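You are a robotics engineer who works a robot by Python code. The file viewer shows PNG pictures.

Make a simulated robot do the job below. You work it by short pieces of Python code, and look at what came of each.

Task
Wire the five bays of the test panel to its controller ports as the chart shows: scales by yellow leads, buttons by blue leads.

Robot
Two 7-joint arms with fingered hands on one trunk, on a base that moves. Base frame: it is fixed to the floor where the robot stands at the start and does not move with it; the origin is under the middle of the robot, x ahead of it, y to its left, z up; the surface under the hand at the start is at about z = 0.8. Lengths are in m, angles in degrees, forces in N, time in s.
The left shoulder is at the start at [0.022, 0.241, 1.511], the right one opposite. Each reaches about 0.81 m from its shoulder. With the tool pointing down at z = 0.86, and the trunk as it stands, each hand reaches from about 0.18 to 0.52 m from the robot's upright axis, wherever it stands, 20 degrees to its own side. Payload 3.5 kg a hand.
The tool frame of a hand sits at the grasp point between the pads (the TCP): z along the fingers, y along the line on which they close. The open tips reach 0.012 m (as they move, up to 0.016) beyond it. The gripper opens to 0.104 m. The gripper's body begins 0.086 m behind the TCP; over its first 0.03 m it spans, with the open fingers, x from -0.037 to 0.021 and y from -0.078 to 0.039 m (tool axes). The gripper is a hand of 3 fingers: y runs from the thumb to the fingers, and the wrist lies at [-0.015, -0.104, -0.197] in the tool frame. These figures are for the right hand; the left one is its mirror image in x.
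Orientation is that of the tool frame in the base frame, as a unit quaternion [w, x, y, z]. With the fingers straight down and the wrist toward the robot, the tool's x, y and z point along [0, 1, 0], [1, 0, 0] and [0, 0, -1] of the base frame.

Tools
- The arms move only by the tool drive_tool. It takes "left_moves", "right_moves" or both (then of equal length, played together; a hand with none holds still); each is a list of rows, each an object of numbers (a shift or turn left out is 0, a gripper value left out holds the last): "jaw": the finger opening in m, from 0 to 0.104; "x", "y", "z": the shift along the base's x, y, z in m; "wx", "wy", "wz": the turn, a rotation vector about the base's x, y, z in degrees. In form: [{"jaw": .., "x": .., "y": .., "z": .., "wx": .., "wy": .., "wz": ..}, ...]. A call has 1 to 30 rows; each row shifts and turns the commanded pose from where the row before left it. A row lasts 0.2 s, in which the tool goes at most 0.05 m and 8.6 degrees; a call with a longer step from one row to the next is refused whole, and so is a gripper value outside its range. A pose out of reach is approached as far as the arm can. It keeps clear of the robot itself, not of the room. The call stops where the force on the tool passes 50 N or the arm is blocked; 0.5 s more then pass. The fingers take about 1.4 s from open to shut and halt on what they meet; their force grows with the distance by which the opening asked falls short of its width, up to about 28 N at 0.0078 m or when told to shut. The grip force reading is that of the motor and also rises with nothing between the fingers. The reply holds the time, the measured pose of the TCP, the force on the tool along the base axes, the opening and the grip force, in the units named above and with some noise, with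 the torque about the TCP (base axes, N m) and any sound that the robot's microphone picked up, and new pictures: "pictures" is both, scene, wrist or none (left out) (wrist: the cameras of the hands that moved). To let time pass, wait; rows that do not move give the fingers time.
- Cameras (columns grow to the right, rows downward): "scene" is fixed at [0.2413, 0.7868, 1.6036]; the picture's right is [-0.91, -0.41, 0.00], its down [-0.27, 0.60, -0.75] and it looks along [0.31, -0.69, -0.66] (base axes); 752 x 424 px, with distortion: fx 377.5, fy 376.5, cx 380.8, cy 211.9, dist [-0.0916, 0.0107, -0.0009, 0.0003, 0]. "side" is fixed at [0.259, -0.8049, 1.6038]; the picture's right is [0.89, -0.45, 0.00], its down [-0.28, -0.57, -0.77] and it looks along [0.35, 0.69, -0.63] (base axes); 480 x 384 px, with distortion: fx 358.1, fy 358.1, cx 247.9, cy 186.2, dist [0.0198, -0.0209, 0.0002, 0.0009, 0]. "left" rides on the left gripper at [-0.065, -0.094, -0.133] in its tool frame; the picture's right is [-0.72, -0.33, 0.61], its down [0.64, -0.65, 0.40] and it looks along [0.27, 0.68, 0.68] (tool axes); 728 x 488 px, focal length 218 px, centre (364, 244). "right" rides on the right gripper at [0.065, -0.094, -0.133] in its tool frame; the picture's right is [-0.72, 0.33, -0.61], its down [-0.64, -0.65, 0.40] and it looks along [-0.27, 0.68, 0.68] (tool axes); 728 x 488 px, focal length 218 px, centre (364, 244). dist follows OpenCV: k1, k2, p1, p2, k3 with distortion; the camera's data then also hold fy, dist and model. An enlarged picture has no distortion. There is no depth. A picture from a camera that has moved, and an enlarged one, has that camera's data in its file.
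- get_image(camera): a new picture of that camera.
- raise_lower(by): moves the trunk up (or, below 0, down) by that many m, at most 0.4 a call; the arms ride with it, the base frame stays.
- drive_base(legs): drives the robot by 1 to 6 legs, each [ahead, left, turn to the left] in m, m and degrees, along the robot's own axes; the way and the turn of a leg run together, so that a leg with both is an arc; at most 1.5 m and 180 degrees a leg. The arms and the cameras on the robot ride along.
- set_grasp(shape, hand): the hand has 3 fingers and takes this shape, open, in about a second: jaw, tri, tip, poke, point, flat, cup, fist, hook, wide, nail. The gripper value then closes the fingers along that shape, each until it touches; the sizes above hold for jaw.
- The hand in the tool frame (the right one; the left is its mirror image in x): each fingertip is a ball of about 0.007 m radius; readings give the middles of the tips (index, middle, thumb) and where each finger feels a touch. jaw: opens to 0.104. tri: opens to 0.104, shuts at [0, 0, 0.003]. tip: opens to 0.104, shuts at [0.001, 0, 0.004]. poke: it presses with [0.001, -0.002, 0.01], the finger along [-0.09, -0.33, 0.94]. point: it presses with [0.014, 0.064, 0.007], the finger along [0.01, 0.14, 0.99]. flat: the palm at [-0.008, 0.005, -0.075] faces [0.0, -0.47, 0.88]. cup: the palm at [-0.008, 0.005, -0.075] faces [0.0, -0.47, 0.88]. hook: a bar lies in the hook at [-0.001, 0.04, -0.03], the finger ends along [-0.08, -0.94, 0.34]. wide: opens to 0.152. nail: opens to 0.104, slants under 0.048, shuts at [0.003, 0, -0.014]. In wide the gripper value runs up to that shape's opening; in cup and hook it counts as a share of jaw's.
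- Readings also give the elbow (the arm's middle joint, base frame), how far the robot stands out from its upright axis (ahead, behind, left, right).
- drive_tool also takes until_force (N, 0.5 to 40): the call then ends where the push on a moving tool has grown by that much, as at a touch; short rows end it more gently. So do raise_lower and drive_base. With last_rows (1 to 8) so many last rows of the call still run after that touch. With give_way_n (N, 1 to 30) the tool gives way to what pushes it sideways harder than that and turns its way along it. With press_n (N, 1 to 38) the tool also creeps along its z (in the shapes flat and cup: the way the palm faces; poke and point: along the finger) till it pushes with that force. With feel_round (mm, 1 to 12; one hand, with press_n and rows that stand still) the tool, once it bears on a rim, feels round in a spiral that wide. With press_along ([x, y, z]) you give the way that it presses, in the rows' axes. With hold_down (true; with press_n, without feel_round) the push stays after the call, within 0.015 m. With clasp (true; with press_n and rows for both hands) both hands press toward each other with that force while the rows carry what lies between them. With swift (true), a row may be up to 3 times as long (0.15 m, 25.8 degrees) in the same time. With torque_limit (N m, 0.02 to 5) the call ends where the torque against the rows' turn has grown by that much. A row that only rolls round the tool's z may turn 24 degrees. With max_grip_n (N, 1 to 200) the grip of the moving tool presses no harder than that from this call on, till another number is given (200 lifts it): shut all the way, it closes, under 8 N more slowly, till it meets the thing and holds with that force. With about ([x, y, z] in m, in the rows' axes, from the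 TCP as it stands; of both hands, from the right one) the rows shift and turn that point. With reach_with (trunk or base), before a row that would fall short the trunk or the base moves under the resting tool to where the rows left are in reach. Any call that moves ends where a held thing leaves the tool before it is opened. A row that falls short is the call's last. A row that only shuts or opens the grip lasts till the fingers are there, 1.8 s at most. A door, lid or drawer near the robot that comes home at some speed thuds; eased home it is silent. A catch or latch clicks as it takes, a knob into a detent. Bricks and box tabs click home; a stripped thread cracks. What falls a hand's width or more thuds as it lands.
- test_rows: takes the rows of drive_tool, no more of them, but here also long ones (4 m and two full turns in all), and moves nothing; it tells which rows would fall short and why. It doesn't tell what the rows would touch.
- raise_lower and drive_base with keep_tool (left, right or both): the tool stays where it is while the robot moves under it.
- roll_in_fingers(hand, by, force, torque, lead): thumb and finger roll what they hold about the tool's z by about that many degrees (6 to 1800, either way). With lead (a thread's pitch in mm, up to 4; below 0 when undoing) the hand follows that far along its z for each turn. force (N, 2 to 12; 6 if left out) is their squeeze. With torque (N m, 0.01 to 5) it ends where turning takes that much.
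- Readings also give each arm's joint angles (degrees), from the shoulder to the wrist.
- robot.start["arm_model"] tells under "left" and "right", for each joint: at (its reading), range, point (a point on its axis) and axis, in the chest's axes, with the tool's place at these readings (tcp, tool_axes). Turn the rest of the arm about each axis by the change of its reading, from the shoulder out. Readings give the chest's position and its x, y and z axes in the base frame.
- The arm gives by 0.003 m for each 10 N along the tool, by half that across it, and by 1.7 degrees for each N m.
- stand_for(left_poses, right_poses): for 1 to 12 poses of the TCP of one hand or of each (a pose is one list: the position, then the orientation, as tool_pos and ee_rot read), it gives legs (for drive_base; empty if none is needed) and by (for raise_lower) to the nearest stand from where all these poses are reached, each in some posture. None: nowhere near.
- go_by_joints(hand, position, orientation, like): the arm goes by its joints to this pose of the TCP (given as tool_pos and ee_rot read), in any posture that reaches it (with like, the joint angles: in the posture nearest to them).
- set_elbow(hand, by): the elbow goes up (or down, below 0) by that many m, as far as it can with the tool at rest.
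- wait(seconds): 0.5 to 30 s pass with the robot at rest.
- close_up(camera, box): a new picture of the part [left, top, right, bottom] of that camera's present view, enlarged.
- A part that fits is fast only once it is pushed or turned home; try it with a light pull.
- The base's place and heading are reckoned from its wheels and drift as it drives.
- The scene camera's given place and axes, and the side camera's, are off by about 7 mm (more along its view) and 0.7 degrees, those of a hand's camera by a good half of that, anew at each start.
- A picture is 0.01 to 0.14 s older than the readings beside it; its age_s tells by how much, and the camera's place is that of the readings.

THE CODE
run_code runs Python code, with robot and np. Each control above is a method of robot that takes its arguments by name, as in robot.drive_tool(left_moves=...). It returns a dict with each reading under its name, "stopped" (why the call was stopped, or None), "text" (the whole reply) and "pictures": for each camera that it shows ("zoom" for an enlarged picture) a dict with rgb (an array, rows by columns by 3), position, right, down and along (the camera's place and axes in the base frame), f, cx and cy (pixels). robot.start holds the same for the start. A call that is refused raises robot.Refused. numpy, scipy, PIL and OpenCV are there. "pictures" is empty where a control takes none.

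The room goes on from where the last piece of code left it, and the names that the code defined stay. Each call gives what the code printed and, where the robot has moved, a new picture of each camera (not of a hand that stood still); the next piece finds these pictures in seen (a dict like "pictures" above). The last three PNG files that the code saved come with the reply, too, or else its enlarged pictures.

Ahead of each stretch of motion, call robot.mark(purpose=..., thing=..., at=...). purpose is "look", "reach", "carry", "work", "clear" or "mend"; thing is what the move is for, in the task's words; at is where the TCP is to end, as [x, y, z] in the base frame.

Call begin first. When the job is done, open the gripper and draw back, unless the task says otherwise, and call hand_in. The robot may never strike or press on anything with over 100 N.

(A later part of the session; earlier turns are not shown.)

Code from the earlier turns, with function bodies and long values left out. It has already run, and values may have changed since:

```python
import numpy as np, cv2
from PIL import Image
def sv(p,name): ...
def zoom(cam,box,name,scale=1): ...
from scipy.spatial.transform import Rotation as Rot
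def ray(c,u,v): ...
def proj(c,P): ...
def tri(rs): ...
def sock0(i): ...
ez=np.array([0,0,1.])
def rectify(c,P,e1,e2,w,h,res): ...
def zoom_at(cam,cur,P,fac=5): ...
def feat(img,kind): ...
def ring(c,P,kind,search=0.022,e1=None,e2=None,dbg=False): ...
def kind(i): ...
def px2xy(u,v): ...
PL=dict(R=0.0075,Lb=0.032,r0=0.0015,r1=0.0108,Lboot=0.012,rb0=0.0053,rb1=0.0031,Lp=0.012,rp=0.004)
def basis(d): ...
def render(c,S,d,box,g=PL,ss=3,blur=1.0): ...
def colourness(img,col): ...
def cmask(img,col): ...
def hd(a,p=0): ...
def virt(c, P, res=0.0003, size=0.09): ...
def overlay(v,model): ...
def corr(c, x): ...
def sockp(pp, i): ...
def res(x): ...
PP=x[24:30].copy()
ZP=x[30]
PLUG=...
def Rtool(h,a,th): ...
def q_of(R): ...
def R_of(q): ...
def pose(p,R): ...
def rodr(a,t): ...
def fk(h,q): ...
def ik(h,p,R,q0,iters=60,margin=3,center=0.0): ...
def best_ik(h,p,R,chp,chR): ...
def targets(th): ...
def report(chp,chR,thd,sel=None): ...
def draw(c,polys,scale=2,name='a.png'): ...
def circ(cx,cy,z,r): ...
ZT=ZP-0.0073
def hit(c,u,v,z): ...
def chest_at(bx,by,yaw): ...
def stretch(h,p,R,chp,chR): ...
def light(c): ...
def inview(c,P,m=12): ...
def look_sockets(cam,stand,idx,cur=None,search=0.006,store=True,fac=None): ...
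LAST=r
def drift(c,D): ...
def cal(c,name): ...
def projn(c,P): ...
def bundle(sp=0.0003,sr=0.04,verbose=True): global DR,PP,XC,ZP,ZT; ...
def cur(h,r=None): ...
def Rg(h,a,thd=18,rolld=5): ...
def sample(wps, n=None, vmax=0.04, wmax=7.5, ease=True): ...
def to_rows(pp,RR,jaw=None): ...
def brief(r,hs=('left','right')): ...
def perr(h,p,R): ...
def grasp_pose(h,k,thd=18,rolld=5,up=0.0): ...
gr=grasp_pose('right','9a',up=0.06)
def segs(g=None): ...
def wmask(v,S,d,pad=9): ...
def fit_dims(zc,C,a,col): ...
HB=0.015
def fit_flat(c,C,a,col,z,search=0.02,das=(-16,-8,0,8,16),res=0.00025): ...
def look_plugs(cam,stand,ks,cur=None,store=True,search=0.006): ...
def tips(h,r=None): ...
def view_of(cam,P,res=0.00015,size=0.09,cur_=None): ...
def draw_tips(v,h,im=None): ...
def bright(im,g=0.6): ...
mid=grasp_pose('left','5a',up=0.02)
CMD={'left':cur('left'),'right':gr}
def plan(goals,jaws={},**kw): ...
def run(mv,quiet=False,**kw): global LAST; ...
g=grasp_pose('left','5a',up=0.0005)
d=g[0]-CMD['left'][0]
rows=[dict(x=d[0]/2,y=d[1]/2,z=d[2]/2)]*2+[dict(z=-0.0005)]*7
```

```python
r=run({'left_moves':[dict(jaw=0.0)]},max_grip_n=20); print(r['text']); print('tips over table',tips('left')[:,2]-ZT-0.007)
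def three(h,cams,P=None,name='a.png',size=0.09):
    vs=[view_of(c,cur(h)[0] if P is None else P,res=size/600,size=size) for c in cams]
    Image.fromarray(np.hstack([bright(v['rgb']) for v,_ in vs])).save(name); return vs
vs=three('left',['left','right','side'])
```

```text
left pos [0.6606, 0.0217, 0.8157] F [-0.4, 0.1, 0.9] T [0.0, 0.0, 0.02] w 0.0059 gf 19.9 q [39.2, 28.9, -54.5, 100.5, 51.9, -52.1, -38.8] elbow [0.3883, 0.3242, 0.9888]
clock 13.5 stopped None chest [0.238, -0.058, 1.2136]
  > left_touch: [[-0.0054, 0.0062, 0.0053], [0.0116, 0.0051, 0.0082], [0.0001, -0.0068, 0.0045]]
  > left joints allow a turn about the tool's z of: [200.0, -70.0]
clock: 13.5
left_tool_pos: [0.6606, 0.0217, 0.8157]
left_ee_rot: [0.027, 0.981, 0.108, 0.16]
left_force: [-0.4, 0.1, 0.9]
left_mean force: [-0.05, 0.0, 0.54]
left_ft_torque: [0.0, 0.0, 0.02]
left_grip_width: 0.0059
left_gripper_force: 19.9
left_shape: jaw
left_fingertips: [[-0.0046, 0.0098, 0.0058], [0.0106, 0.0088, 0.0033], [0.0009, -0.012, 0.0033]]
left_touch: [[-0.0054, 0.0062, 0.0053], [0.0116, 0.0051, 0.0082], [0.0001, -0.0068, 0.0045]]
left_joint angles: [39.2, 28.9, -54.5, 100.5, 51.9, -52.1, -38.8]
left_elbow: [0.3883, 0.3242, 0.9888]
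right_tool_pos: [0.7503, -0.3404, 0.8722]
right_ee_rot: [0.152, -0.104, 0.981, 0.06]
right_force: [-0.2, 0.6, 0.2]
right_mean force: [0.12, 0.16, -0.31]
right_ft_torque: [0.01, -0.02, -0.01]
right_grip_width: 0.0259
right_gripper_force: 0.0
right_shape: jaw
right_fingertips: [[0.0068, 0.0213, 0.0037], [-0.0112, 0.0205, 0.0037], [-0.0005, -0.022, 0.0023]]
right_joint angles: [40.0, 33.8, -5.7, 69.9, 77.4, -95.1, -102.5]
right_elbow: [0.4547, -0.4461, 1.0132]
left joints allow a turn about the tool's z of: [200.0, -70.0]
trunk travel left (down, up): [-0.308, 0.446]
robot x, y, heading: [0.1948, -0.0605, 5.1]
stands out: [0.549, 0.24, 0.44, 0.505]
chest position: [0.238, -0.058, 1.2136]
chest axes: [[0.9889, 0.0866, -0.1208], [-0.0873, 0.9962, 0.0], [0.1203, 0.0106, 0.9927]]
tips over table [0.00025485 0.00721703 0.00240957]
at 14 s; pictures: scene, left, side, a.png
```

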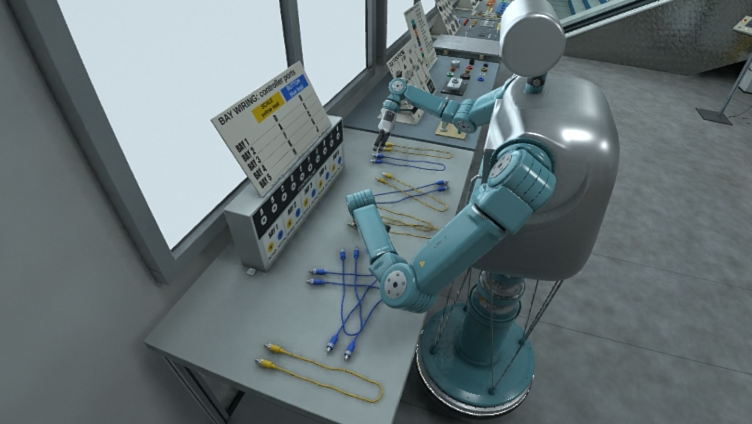

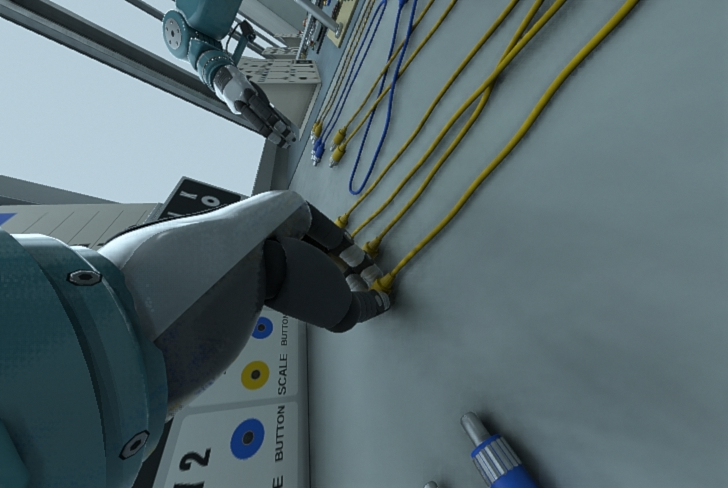

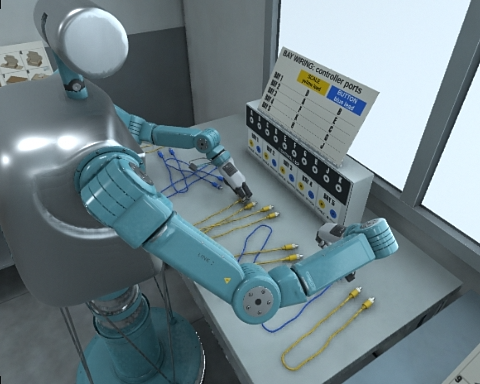

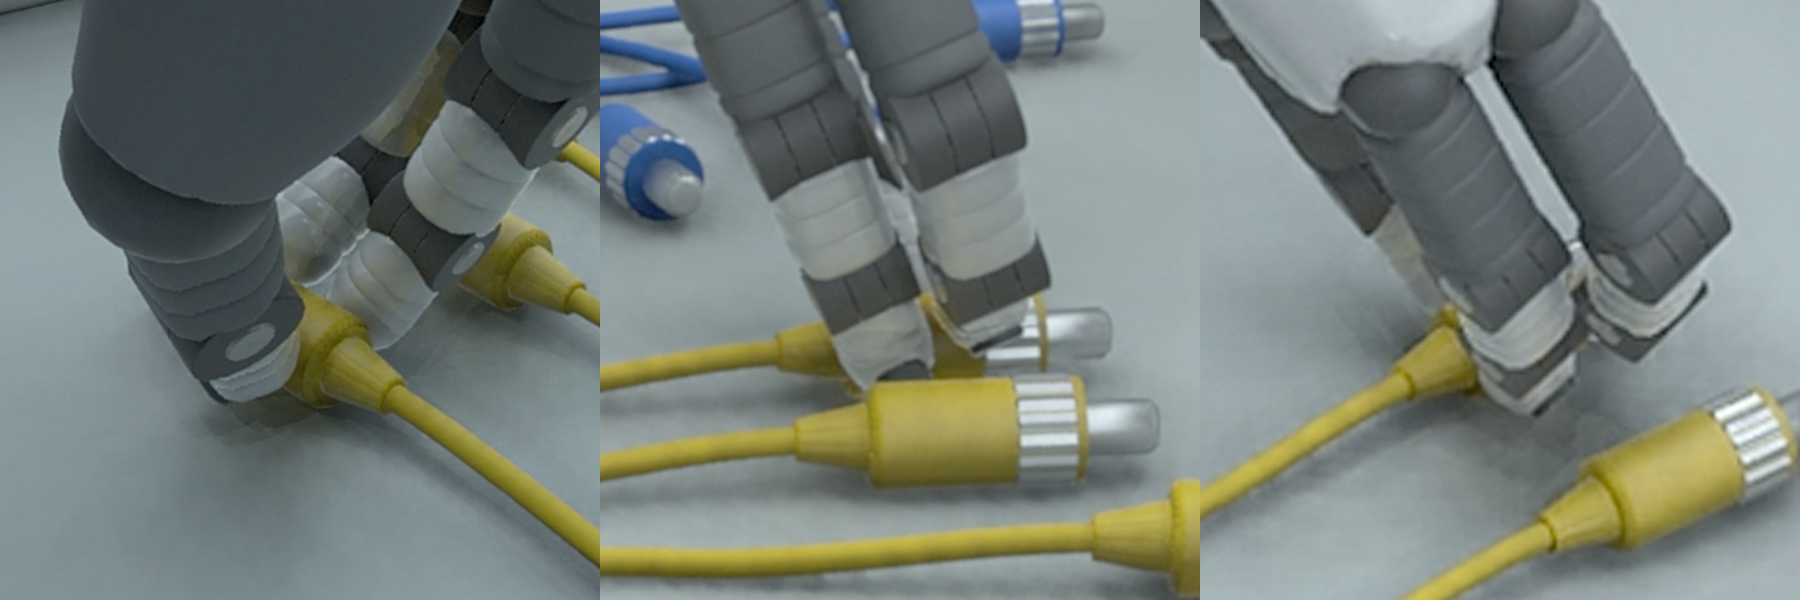

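```python
INH={}
def set_inhand(h,k):
    p,R=cur(h); P=PLUG[k]; d=hd(P['a']); S=P['C']+HB*d
    Sl=R.T@(S-p); dl=R.T@d
    INH[h]=dict(S=Sl,d=dl,col=P['col'],k=k); print('in hand',np.round(Sl*1000,1),np.round(dl,3))
set_inhand('left','5a')
def nrm(): return hd(PP[3])
def ins_pose(h,i,gap,thd=18,rolld=5,align=True):
    # the pose with the pin's tip `gap` in front of socket i (gap=-0.012: home)
    n=nrm(); R=Rg(h,PP[3],thd,rolld); I=INH[h]
    if align:
        d=R@I['d']; ax=np.cross(d,n); s_=np.linalg.norm(ax)
        if s_>1e-6: R=Rot.from_rotvec(ax/s_*np.arcsin(s_)).as_matrix()@R
    tip=I['S']+PL['Lp']*I['d']
    return sockp(PP,i)-gap*n-R@tip,R
g=ins_pose('left',12,0.012); p0,R0=CMD['left']
w1=(p0+np.array([0.004,0.002,0.022]),R0); w2=(g[0]-0.04*nrm()+np.array([0,-0.025,0.0]),g[1])
robot.mark(purpose='carry',thing='yellow lead to bay 2 scale socket',at=g[0].tolist())
mv=plan({'left':[w1,w2,g]},vmax=0.025); print(len(mv['left_moves']),robot.test_rows(**mv)['text'])
r=run(mv); print(perr('left',*g)); print(r['left_fingertips'])
vs=three('left',['left','right','side'],P=cur('left')[0]+0.01*nrm(),size=0.1)
```

```text
in hand [17.4 -1.  11.9] [0.951 0.003 0.309]
9 every row is in reach
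left fingertips at the last pose, as now bent (base frame): [[0.774, 0.133, 0.862], [0.788, 0.136, 0.869], [0.777, 0.155, 0.864]]
left pos [0.6635, 0.0244, 0.8319] F [0.1, 1.2, -0.2] T [0.0, 0.0, 0.03] w 0.0001 gf 17.6 q [40.7, 29.5, -53.9, 102.2, 52.6, -54.1, -37.5] elbow [0.3921, 0.327, 0.9897]
clock 14.6 stopped stopped in row 3 (left hand): the held thing left the tool; the commanded pose is now the measured one chest [0.238, -0.0583, 1.2136]
  > left joints allow a turn about the tool's z of: [200.0, -80.0]
  > stopped in row 3 (left hand): the held thing left the tool; the commanded pose is now the measured one
(array([-111.9, -119.2,  -36.1]), array([ 0.19, -0.1 ,  6.92]))
[[-0.0061, 0.001, 0.002], [0.0118, 0.0062, 0.0056], [0.0039, 0.0005, 0.0015]]
at 15 s; pictures: scene, left, side, a.png
```

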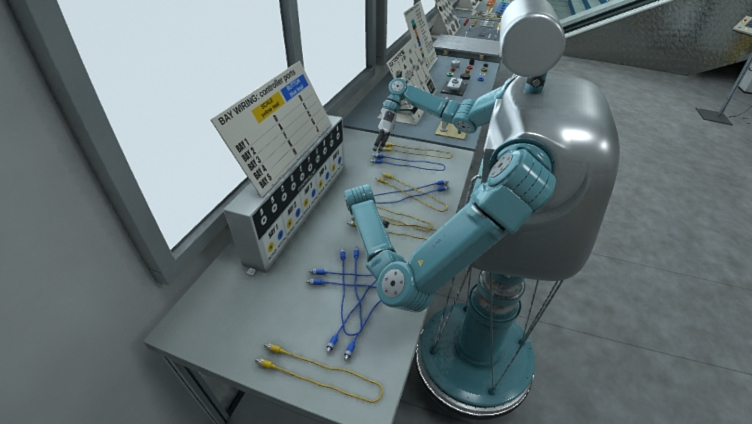

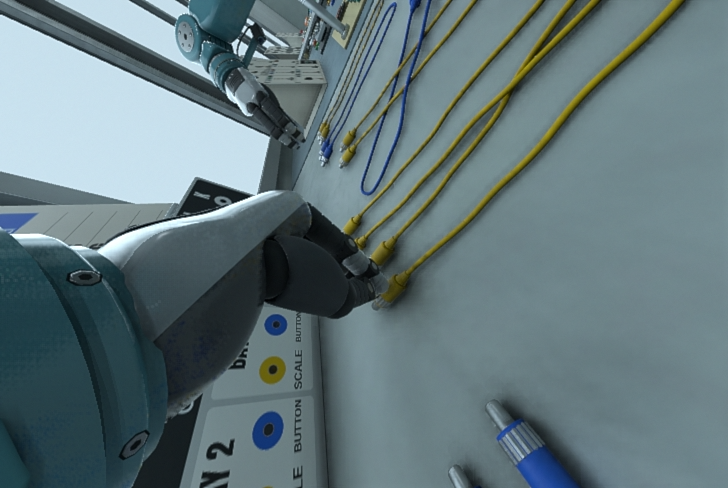

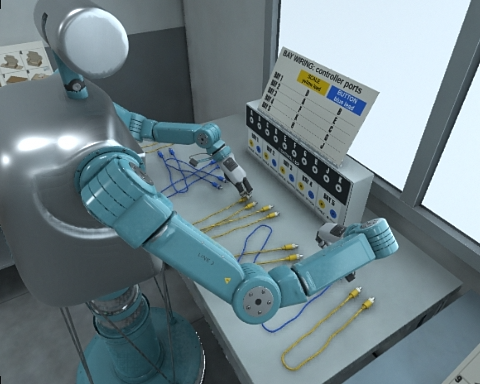

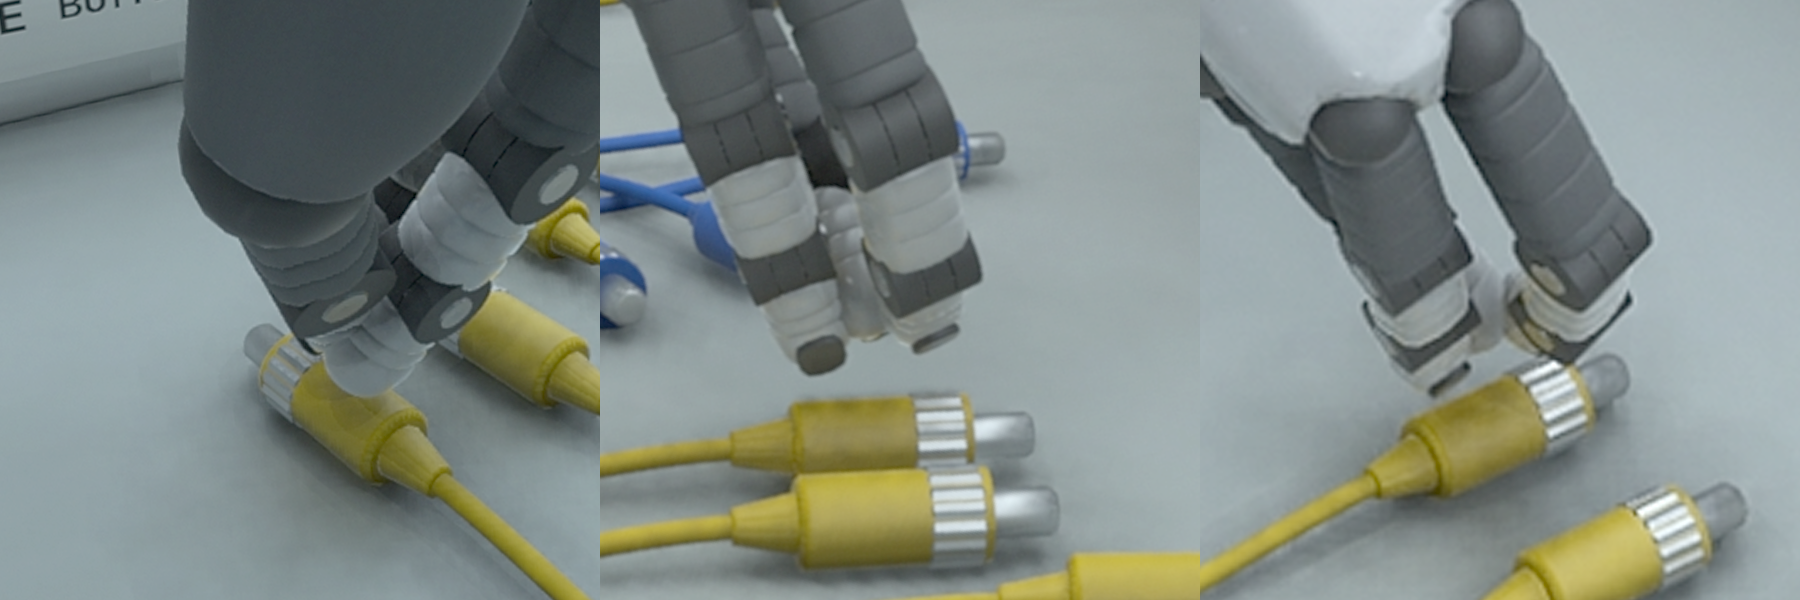

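```python
robot.mark(purpose='mend',thing='yellow lead that slid out of the grip',at=(CMD['left'][0]+np.array([0,0,0.025])).tolist())
r=run({'left_moves':[dict(z=0.012,jaw=0.025),dict(z=0.013)]},quiet=True)
r=robot.set_grasp(shape='nail',hand='left'); LAST=r; brief(r,['left']); print(r['left_fingertips'])
r=run({'left_moves':[dict(jaw=0.025)]}); print(r['left_fingertips'])
vs=[view_of(c,cur('left')[0]+np.array([0,0,0.01]),res=0.0002,size=0.12)[0] for c in ['left','right','side']]
Image.fromarray(np.hstack([draw_tips(v,'left',bright(v['rgb'])) for v in vs])).save('a.png')
```

```text
left pos [0.6625, 0.0227, 0.8584] F [0.7, 0.4, 0.2] T [0.01, 0.03, 0.0] w 0.1025 gf 0.0 q [42.6, 29.9, -53.0, 105.4, 53.1, -57.6, -34.8] elbow [0.3989, 0.3323, 0.9966]
clock 16.5 stopped None chest [0.2382, -0.058, 1.2136]
[[-0.001, 0.0576, 0.0037], [0.0092, -0.0034, -0.0439], [-0.0001, -0.0586, 0.0023]]
left pos [0.6624, 0.0227, 0.8584] F [-0.4, -0.6, 0.2] T [-0.01, 0.0, -0.01] w 0.0256 gf 0.1 q [42.6, 29.9, -53.0, 105.4, 53.1, -57.6, -34.8] elbow [0.3989, 0.3323, 0.9966]
clock 18.6 stopped None chest [0.2382, -0.058, 1.2136]
  > left joints allow a turn about the tool's z of: [200.0, -90.0]
[[-0.0026, 0.019, -0.0141], [0.0094, -0.0044, -0.0469], [-0.0016, -0.0198, -0.0145]]
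at 19 s; pictures: scene, left, side, a.png
```

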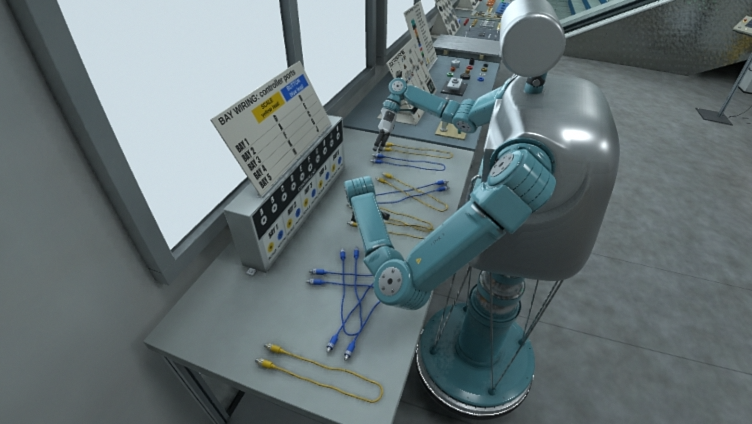

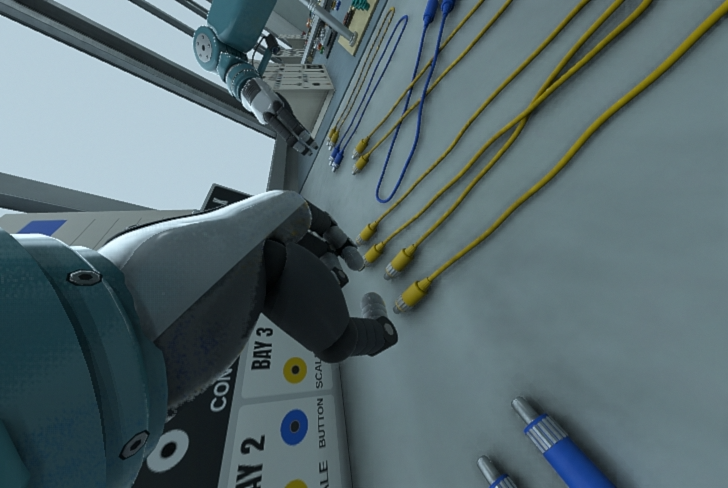

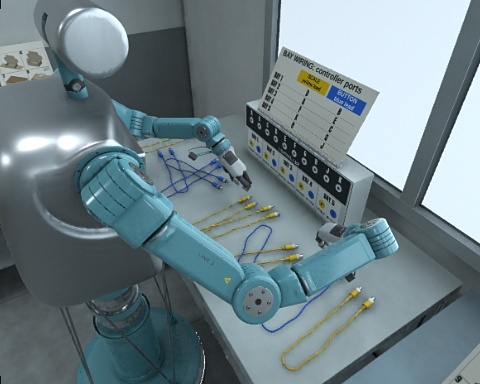

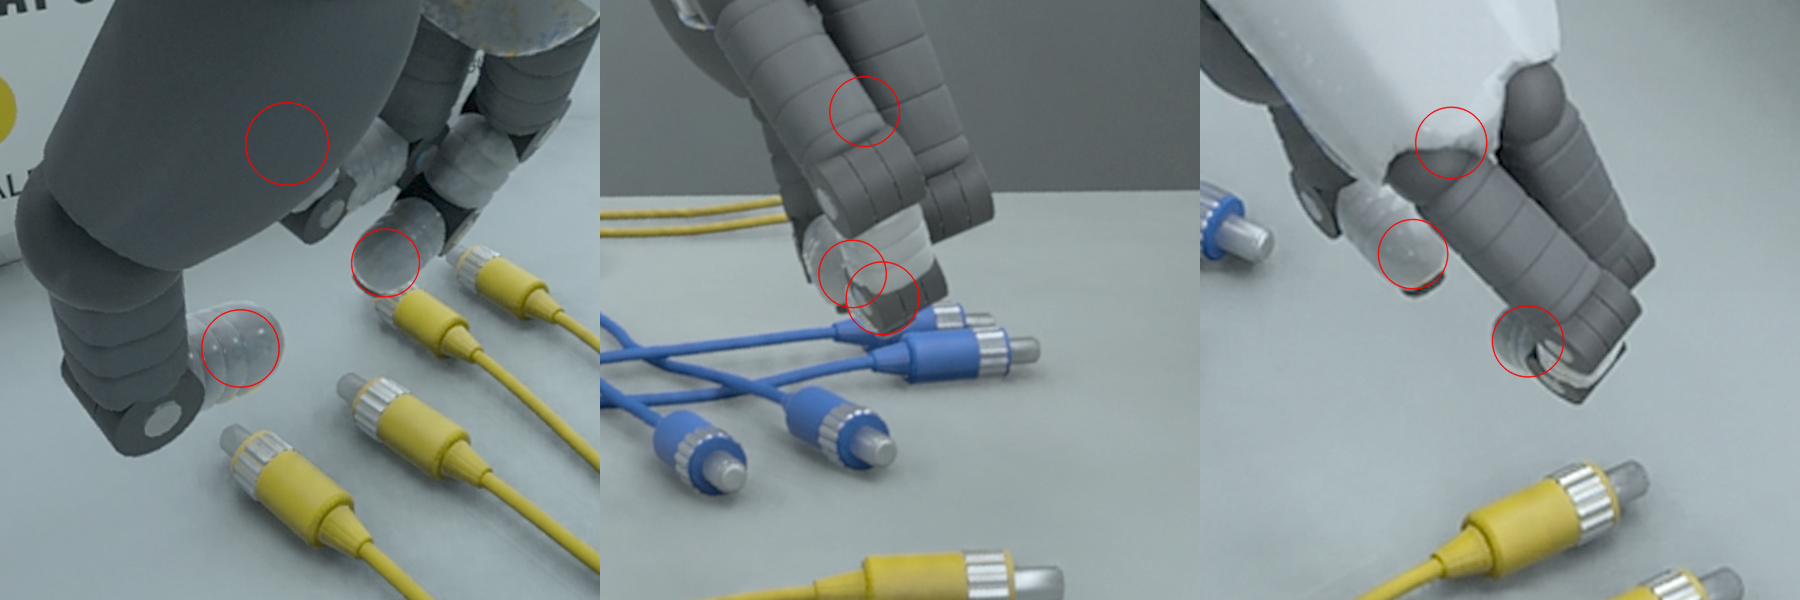

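```python
p,R=cur('left')
a,e=tri([ray(vs[0],163,418),ray(vs[2],121,205)]); print('thumb knuckle disc',np.round(R.T@(a-p)*1000,1),e)
a,e=tri([ray(vs[0],545,135),ray(vs[1],230,200),ray(vs[2],365,345)]); print('index PIP disc',np.round(R.T@(a-p)*1000,1),e)
vs2=[view_of(c,cur('left')[0]+np.array([0,0,0.018]),res=0.00012,size=0.1)[0] for c in ['left','right','side']]
ims=[]
for v in vs2:
    im=bright(v['rgb'],0.5).copy()
    # grid in the tool's y-z plane at x=-0.010 (the face toward the cameras)
    for yy in np.arange(-0.05,0.051,0.01):
        for zz in np.arange(-0.05,0.001,0.01):
            u=proj(v,p+R@np.array([-0.010,yy,zz]))[0]; cv2.circle(im,(int(u[0]),int(u[1])),2,(255,0,0) if abs(yy)>1e-6 else (0,255,0),-1)
    ims.append(im)
Image.fromarray(np.hstack([ims[0],ims[2]])).save('a.png')
```

```text
thumb knuckle disc [ -7.  -42.  -19.9] [np.float64(0.5), np.float64(0.5)]
index PIP disc [ -9.8  50.2 -39.3] [np.float64(0.6), np.float64(0.3), np.float64(0.8)]
at 19 s; pictures: a.png
```

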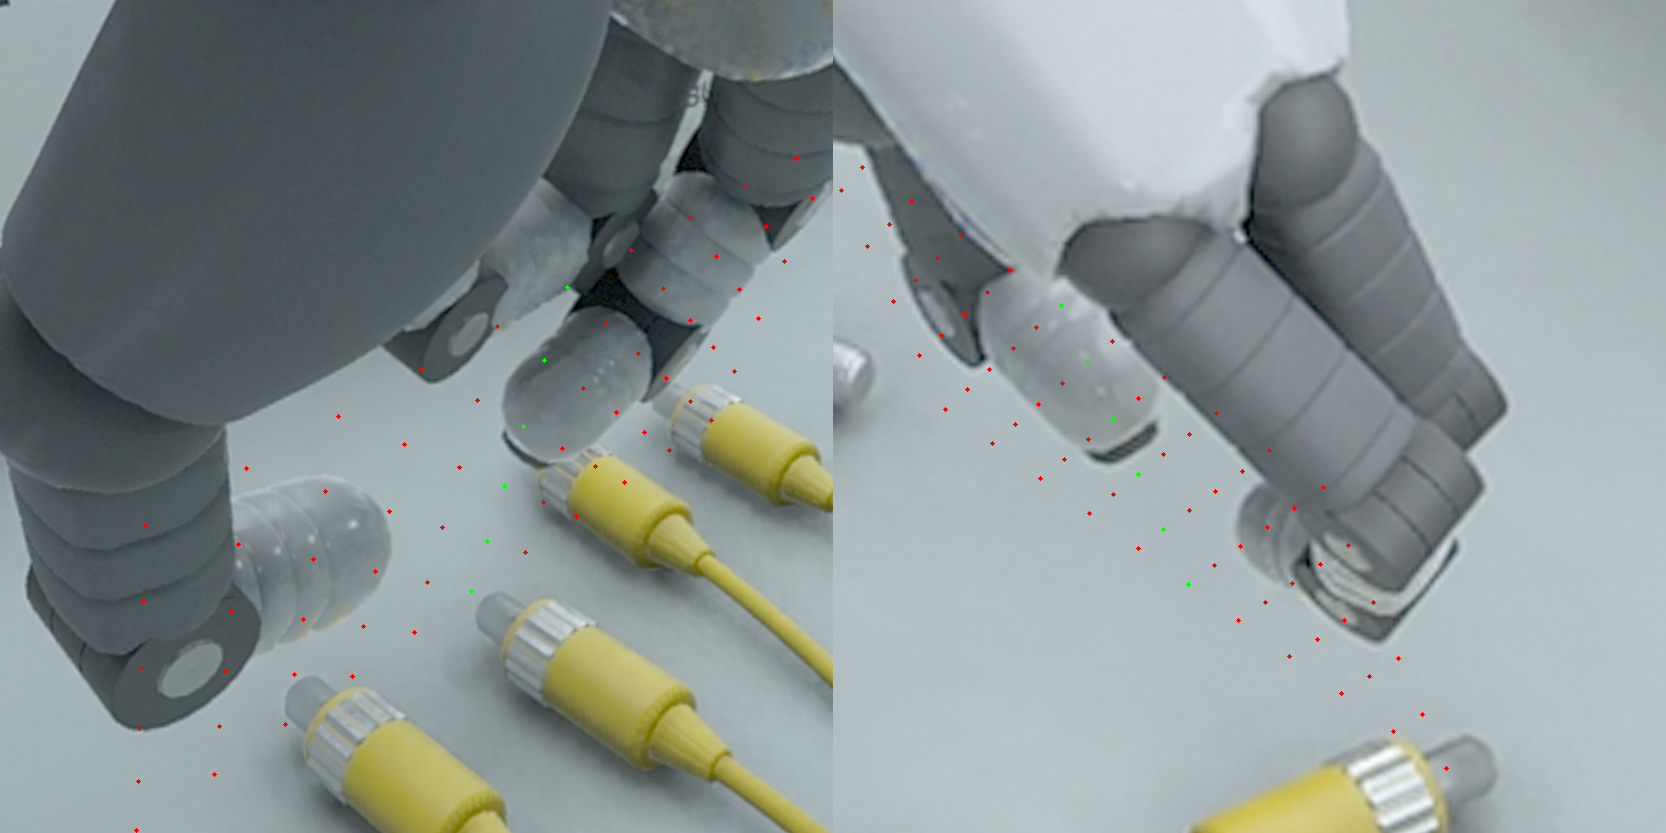

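```python
def locate(cam,k,search=0.008,das=(-16,-8,0,8,16),update=True,show=None):
    p=PLUG[k]; v,zc=view_of(cam,p['C'],res=0.0002,size=0.10+2*search)
    f=fit_flat(zc,p['C'],p['a'],p['col'],ZP,search,das)
    print(k,cam,'C',np.round(f['C'],4),'moved',np.round((f['C']-p['C'])*1000,1)[:2],'a',round(np.degrees(f['a']),1),'err',round(f['err'],2))
    if update: p['C']=f['C'];p['a']=f['a']
    im=overlay(dict(rgb=bright(f['v']['rgb'])),f['model'])
    if show: Image.fromarray(im).save(show)
    return f,im
f,im=locate('left','5a')
PIN={'left':np.array([-0.0022,-0.0004,-0.0143]),'right':np.array([0.0022,-0.0004,-0.0143])}
SG=0.003; THD=22
def grasp_pose(h,k,thd=None,rolld=0,up=0.0):
    p=PLUG[k]; R=Rg(h,p['a'],thd or THD,rolld)
    return p['C']-SG*hd(p['a'])-R@PIN[h]+up*ez,R
g=grasp_pose('left','5a',up=0.004); w=grasp_pose('left','5a',up=0.022)
robot.mark(purpose='mend',thing='grip the yellow lead anew with the nail pinch',at=grasp_pose('left','5a')[0].tolist())
r=run(plan({'left':[w,g]},jaws={'left':0.0215},vmax=0.02)); print(perr('left',*g)); print(r['left_fingertips'])
r=run({'left_moves':[{}]*3},press_n=3,press_along=[0,0,-1]); print(perr('left',*grasp_pose('left','5a'))); print('tips',tips('left')[:,2]-ZT,r['left_fingertips'])
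vs=three('left',['left','right','side'],P=PLUG['5a']['C'],size=0.11)
```

```text
5a left C [0.6696 0.0204 0.8097] moved [ 4.  -2.9] a 8.3 err 0.06
left pos [0.6762, 0.0192, 0.8045] F [-0.6, 0.7, 9.4] T [-0.32, 0.0, -0.04] w 0.022 gf 0.0 q [42.1, 26.5, -57.6, 96.3, 49.7, -52.2, -43.3] elbow [0.4002, 0.3123, 0.99]
clock 19.9 stopped None chest [0.2376, -0.058, 1.2137]
  > left_touch: [[-0.0027, 0.036, -0.0129], -, -]
  > left joints allow a turn about the tool's z of: [190.0, -70.0]
(array([ 2.2, -1.4,  3.2]), array([-0.53, -0.23, -0.68]))
[[-0.0018, 0.018, -0.0135], [0.0094, -0.0044, -0.0469], [-0.0026, -0.0184, -0.0152]]
left pos [0.6745, 0.0192, 0.8058] F [-0.7, 0.7, 5.0] T [-0.15, 0.04, -0.01] w 0.0215 gf 0.1 q [42.1, 26.6, -57.6, 96.5, 49.6, -52.5, -43.0] elbow [0.4002, 0.3123, 0.99]
clock 20.9 stopped None chest [0.238, -0.0581, 1.2135]
  > left_touch: [[-0.0023, 0.0353, -0.0145], -, -]
  > left joints allow a turn about the tool's z of: [190.0, -70.0]
(array([ 0.5, -1.4,  8.5]), array([-0.33, -0.22, -0.53]))
tips [0.01534209 0.05036084 0.01639073] [[-0.0018, 0.018, -0.0135], [0.0094, -0.0044, -0.0469], [-0.0026, -0.0184, -0.0152]]
at 21 s; pictures: scene, left, side, a.png
```

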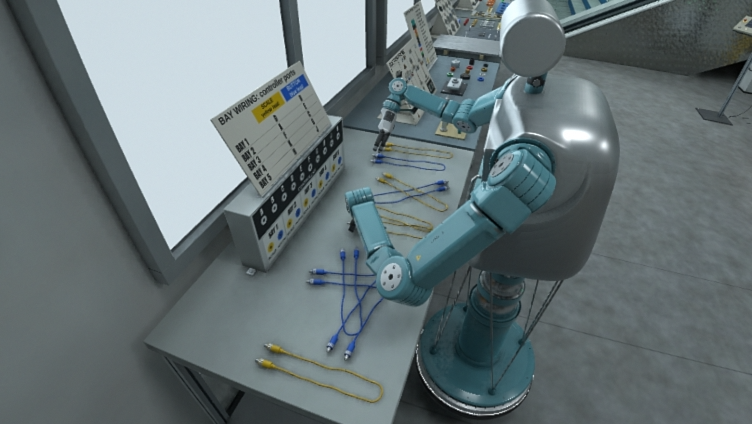

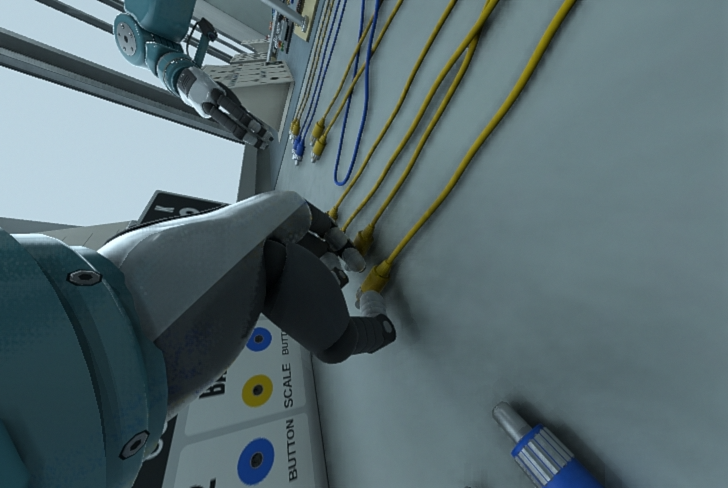

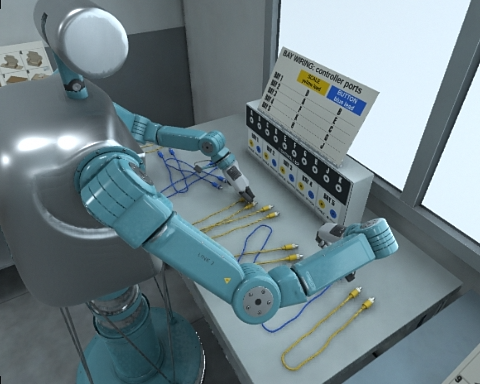

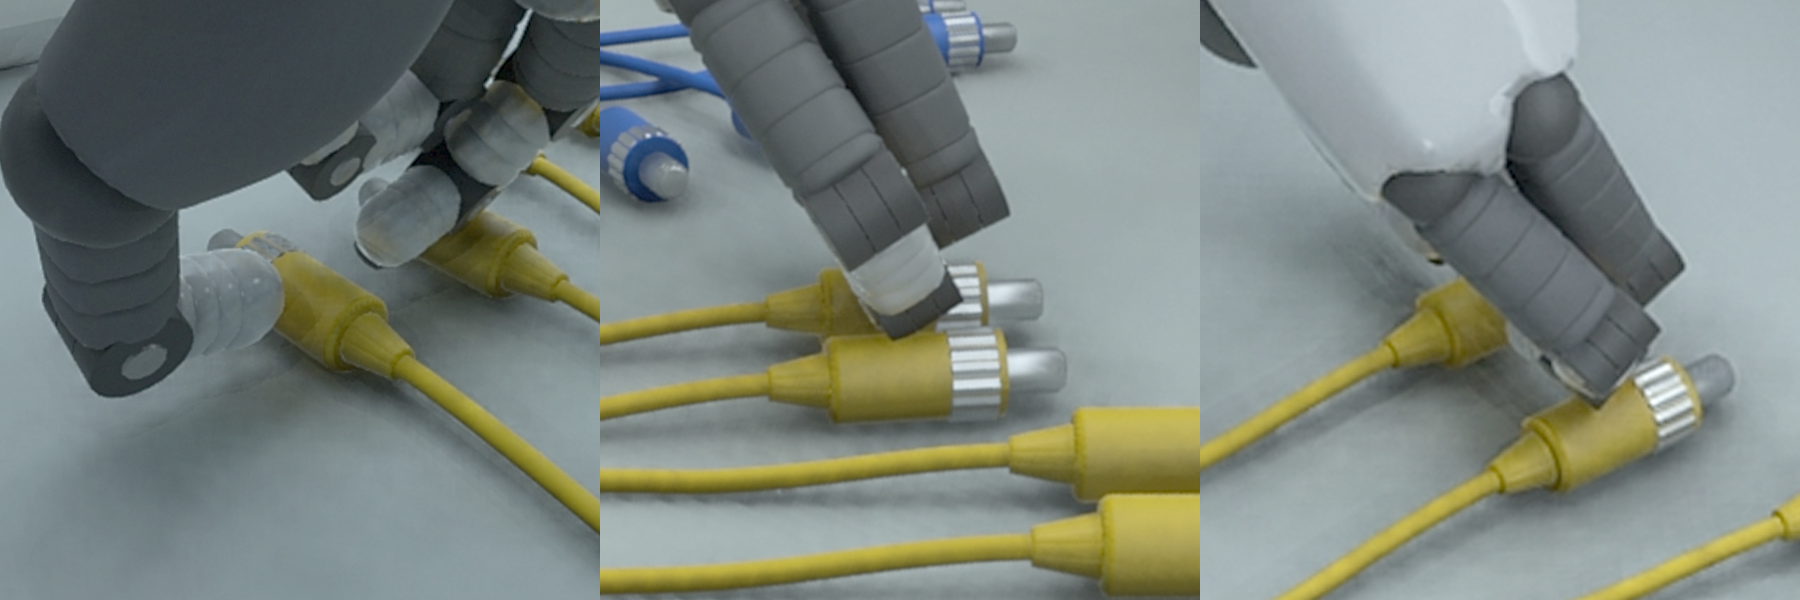

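```python
g0,Rgr=grasp_pose('left','5a'); lft=np.cross(ez,hd(PLUG['5a']['a']))
wp=[(g0+u*lft+h_*ez,Rgr) for u,h_ in [(-0.0005,0.0095),(0.005,0.0065),(0.009,0.0035),(0.0125,0.002)]]
r=run(plan({'left':wp},vmax=0.006,ease=False)); print(perr('left',*wp[-1]))
r=run({'left_moves':[{}]*3},press_n=3,press_along=[0,0,-1]); print('tips',tips('left')[:,2]-ZT,r['left_fingertips'])
vs=three('left',['left','right','side'],P=PLUG['5a']['C']+0.008*lft,size=0.11)
```

```text
left pos [0.6708, 0.0331, 0.7981] F [0.5, -0.3, 0.1] T [0.04, -0.01, -0.02] w 0.0219 gf 0.1 q [41.0, 28.2, -57.4, 96.8, 49.5, -51.6, -43.3] elbow [0.3964, 0.3208, 0.9905]
clock 21.8 stopped None chest [0.2383, -0.058, 1.2135]
  > left joints allow a turn about the tool's z of: [190.0, -70.0]
(array([-1.4,  0.1, -1.2]), array([0.1 , 0.15, 0.15]))
left pos [0.6729, 0.0331, 0.7961] F [0.4, -0.7, 4.0] T [-0.07, 0.04, 0.0] w 0.0225 gf 0.2 q [40.9, 28.2, -57.5, 96.5, 49.6, -51.3, -43.6] elbow [0.3944, 0.3192, 0.9886]
clock 22.9 stopped None chest [0.2381, -0.0581, 1.2136]
  > left_touch: [[-0.006, 0.0139, -0.0073], -, -]
  > left joints allow a turn about the tool's z of: [190.0, -70.0]
tips [0.00554736 0.04072175 0.00684038] [[-0.0018, 0.018, -0.0135], [0.0094, -0.0044, -0.0469], [-0.0026, -0.0184, -0.0152]]
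at 23 s; pictures: scene, left, side, a.png
```

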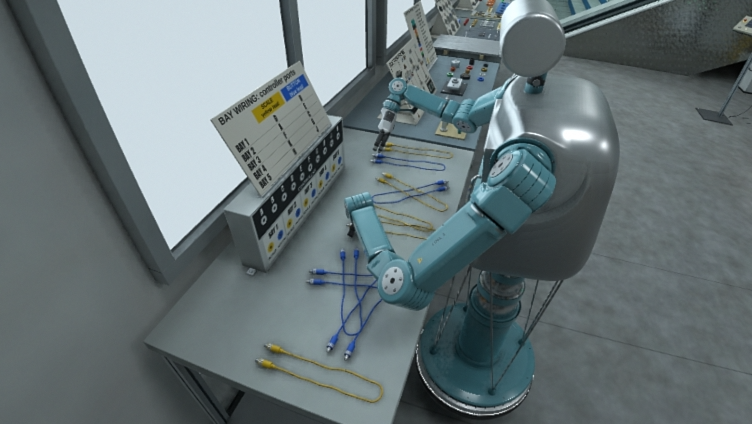

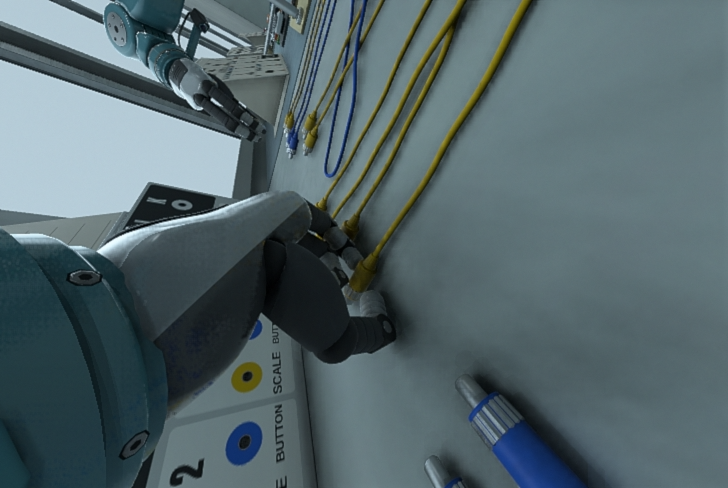

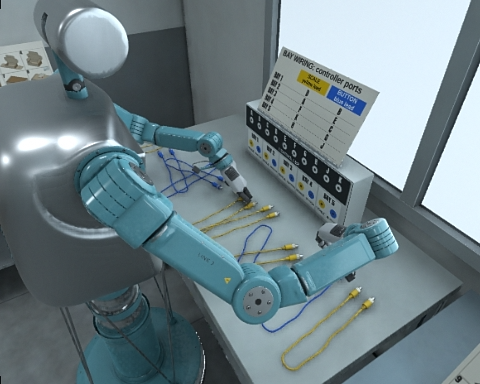

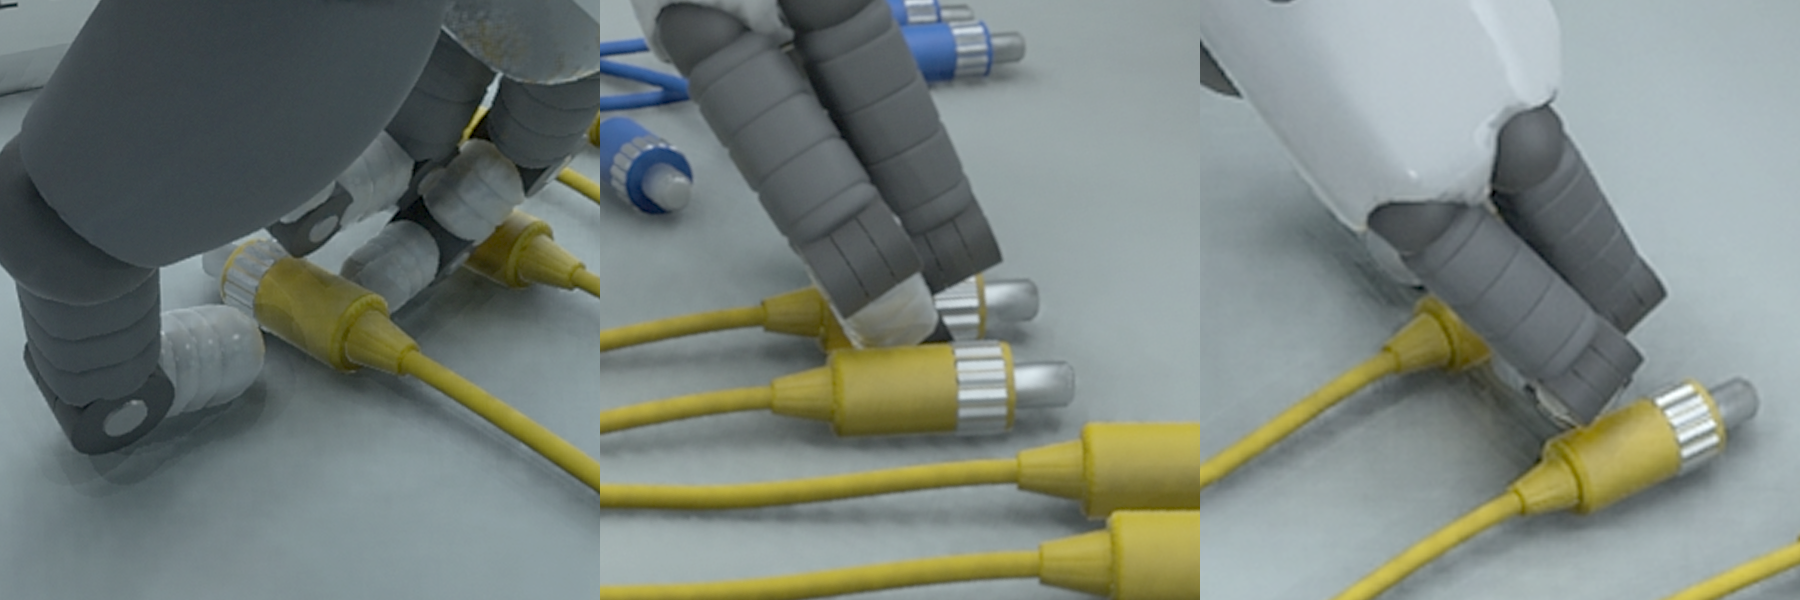

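```python
r=run({'left_moves':[dict(jaw=0.0)]},max_grip_n=6,press_n=3,press_along=[0,0,-1]); print(r['left_fingertips'],'tips',tips('left')[:,2]-ZT)
va=[view_of(c,PLUG['5a']['C']+0.012*lft,res=0.00015,size=0.09)[0] for c in ['left','right','side']]
robot.mark(purpose='carry',thing='yellow lead to bay 2 scale socket',at=[0.80,0.145,0.85])
r=run({'left_moves':[dict(z=0.006),dict(z=0.008),dict(z=0.008,x=0.002),dict(z=0.006,x=0.003,y=0.002)]}); print(r['left_fingertips'])
P=cur('left')[0]+cur('left')[1]@PIN['left']
vb=[view_of(c,P,res=0.00015,size=0.09)[0] for c in ['left','right','side']]
Image.fromarray(np.vstack([np.hstack([bright(v['rgb']) for v in vv]) for vv in (va,vb)])).save('a.png')
```

```text
left pos [0.6725, 0.0334, 0.7957] F [-1.2, 0.5, 3.2] T [-0.03, 0.02, 0.01] w 0.012 gf 5.8 q [40.9, 28.2, -57.5, 96.5, 49.6, -51.4, -43.5] elbow [0.3929, 0.3202, 0.992]
clock 24.1 stopped None chest [0.2379, -0.058, 1.2136]
  > left_touch: [[-0.0046, 0.0094, -0.0123], -, [-0.0028, -0.0082, -0.0149]]
  > left joints allow a turn about the tool's z of: [190.0, -70.0]
[[-0.0028, 0.0117, -0.0146], [0.0088, -0.0042, -0.0526], [-0.0029, -0.0143, -0.0156]] tips [0.00579541 0.04541033 0.00673245]
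left pos [0.6769, 0.0348, 0.8222] F [0.0, 0.8, 0.3] T [0.03, 0.0, 0.03] w 0.0108 gf 2.5 q [43.2, 28.9, -56.4, 99.5, 50.7, -55.0, -41.7] elbow [0.4055, 0.3248, 0.9985]
clock 25.4 stopped None chest [0.2382, -0.0581, 1.2136]
  > left_touch: [[-0.0039, 0.0069, -0.0146], -, [-0.0018, -0.0079, -0.0144]]
  > left joints allow a turn about the tool's z of: [190.0, -80.0]
[[-0.0033, 0.012, -0.0135], [0.0091, -0.0028, -0.0551], [-0.0018, -0.0137, -0.0157]]
at 25 s; pictures: scene, left, side, a.png
```

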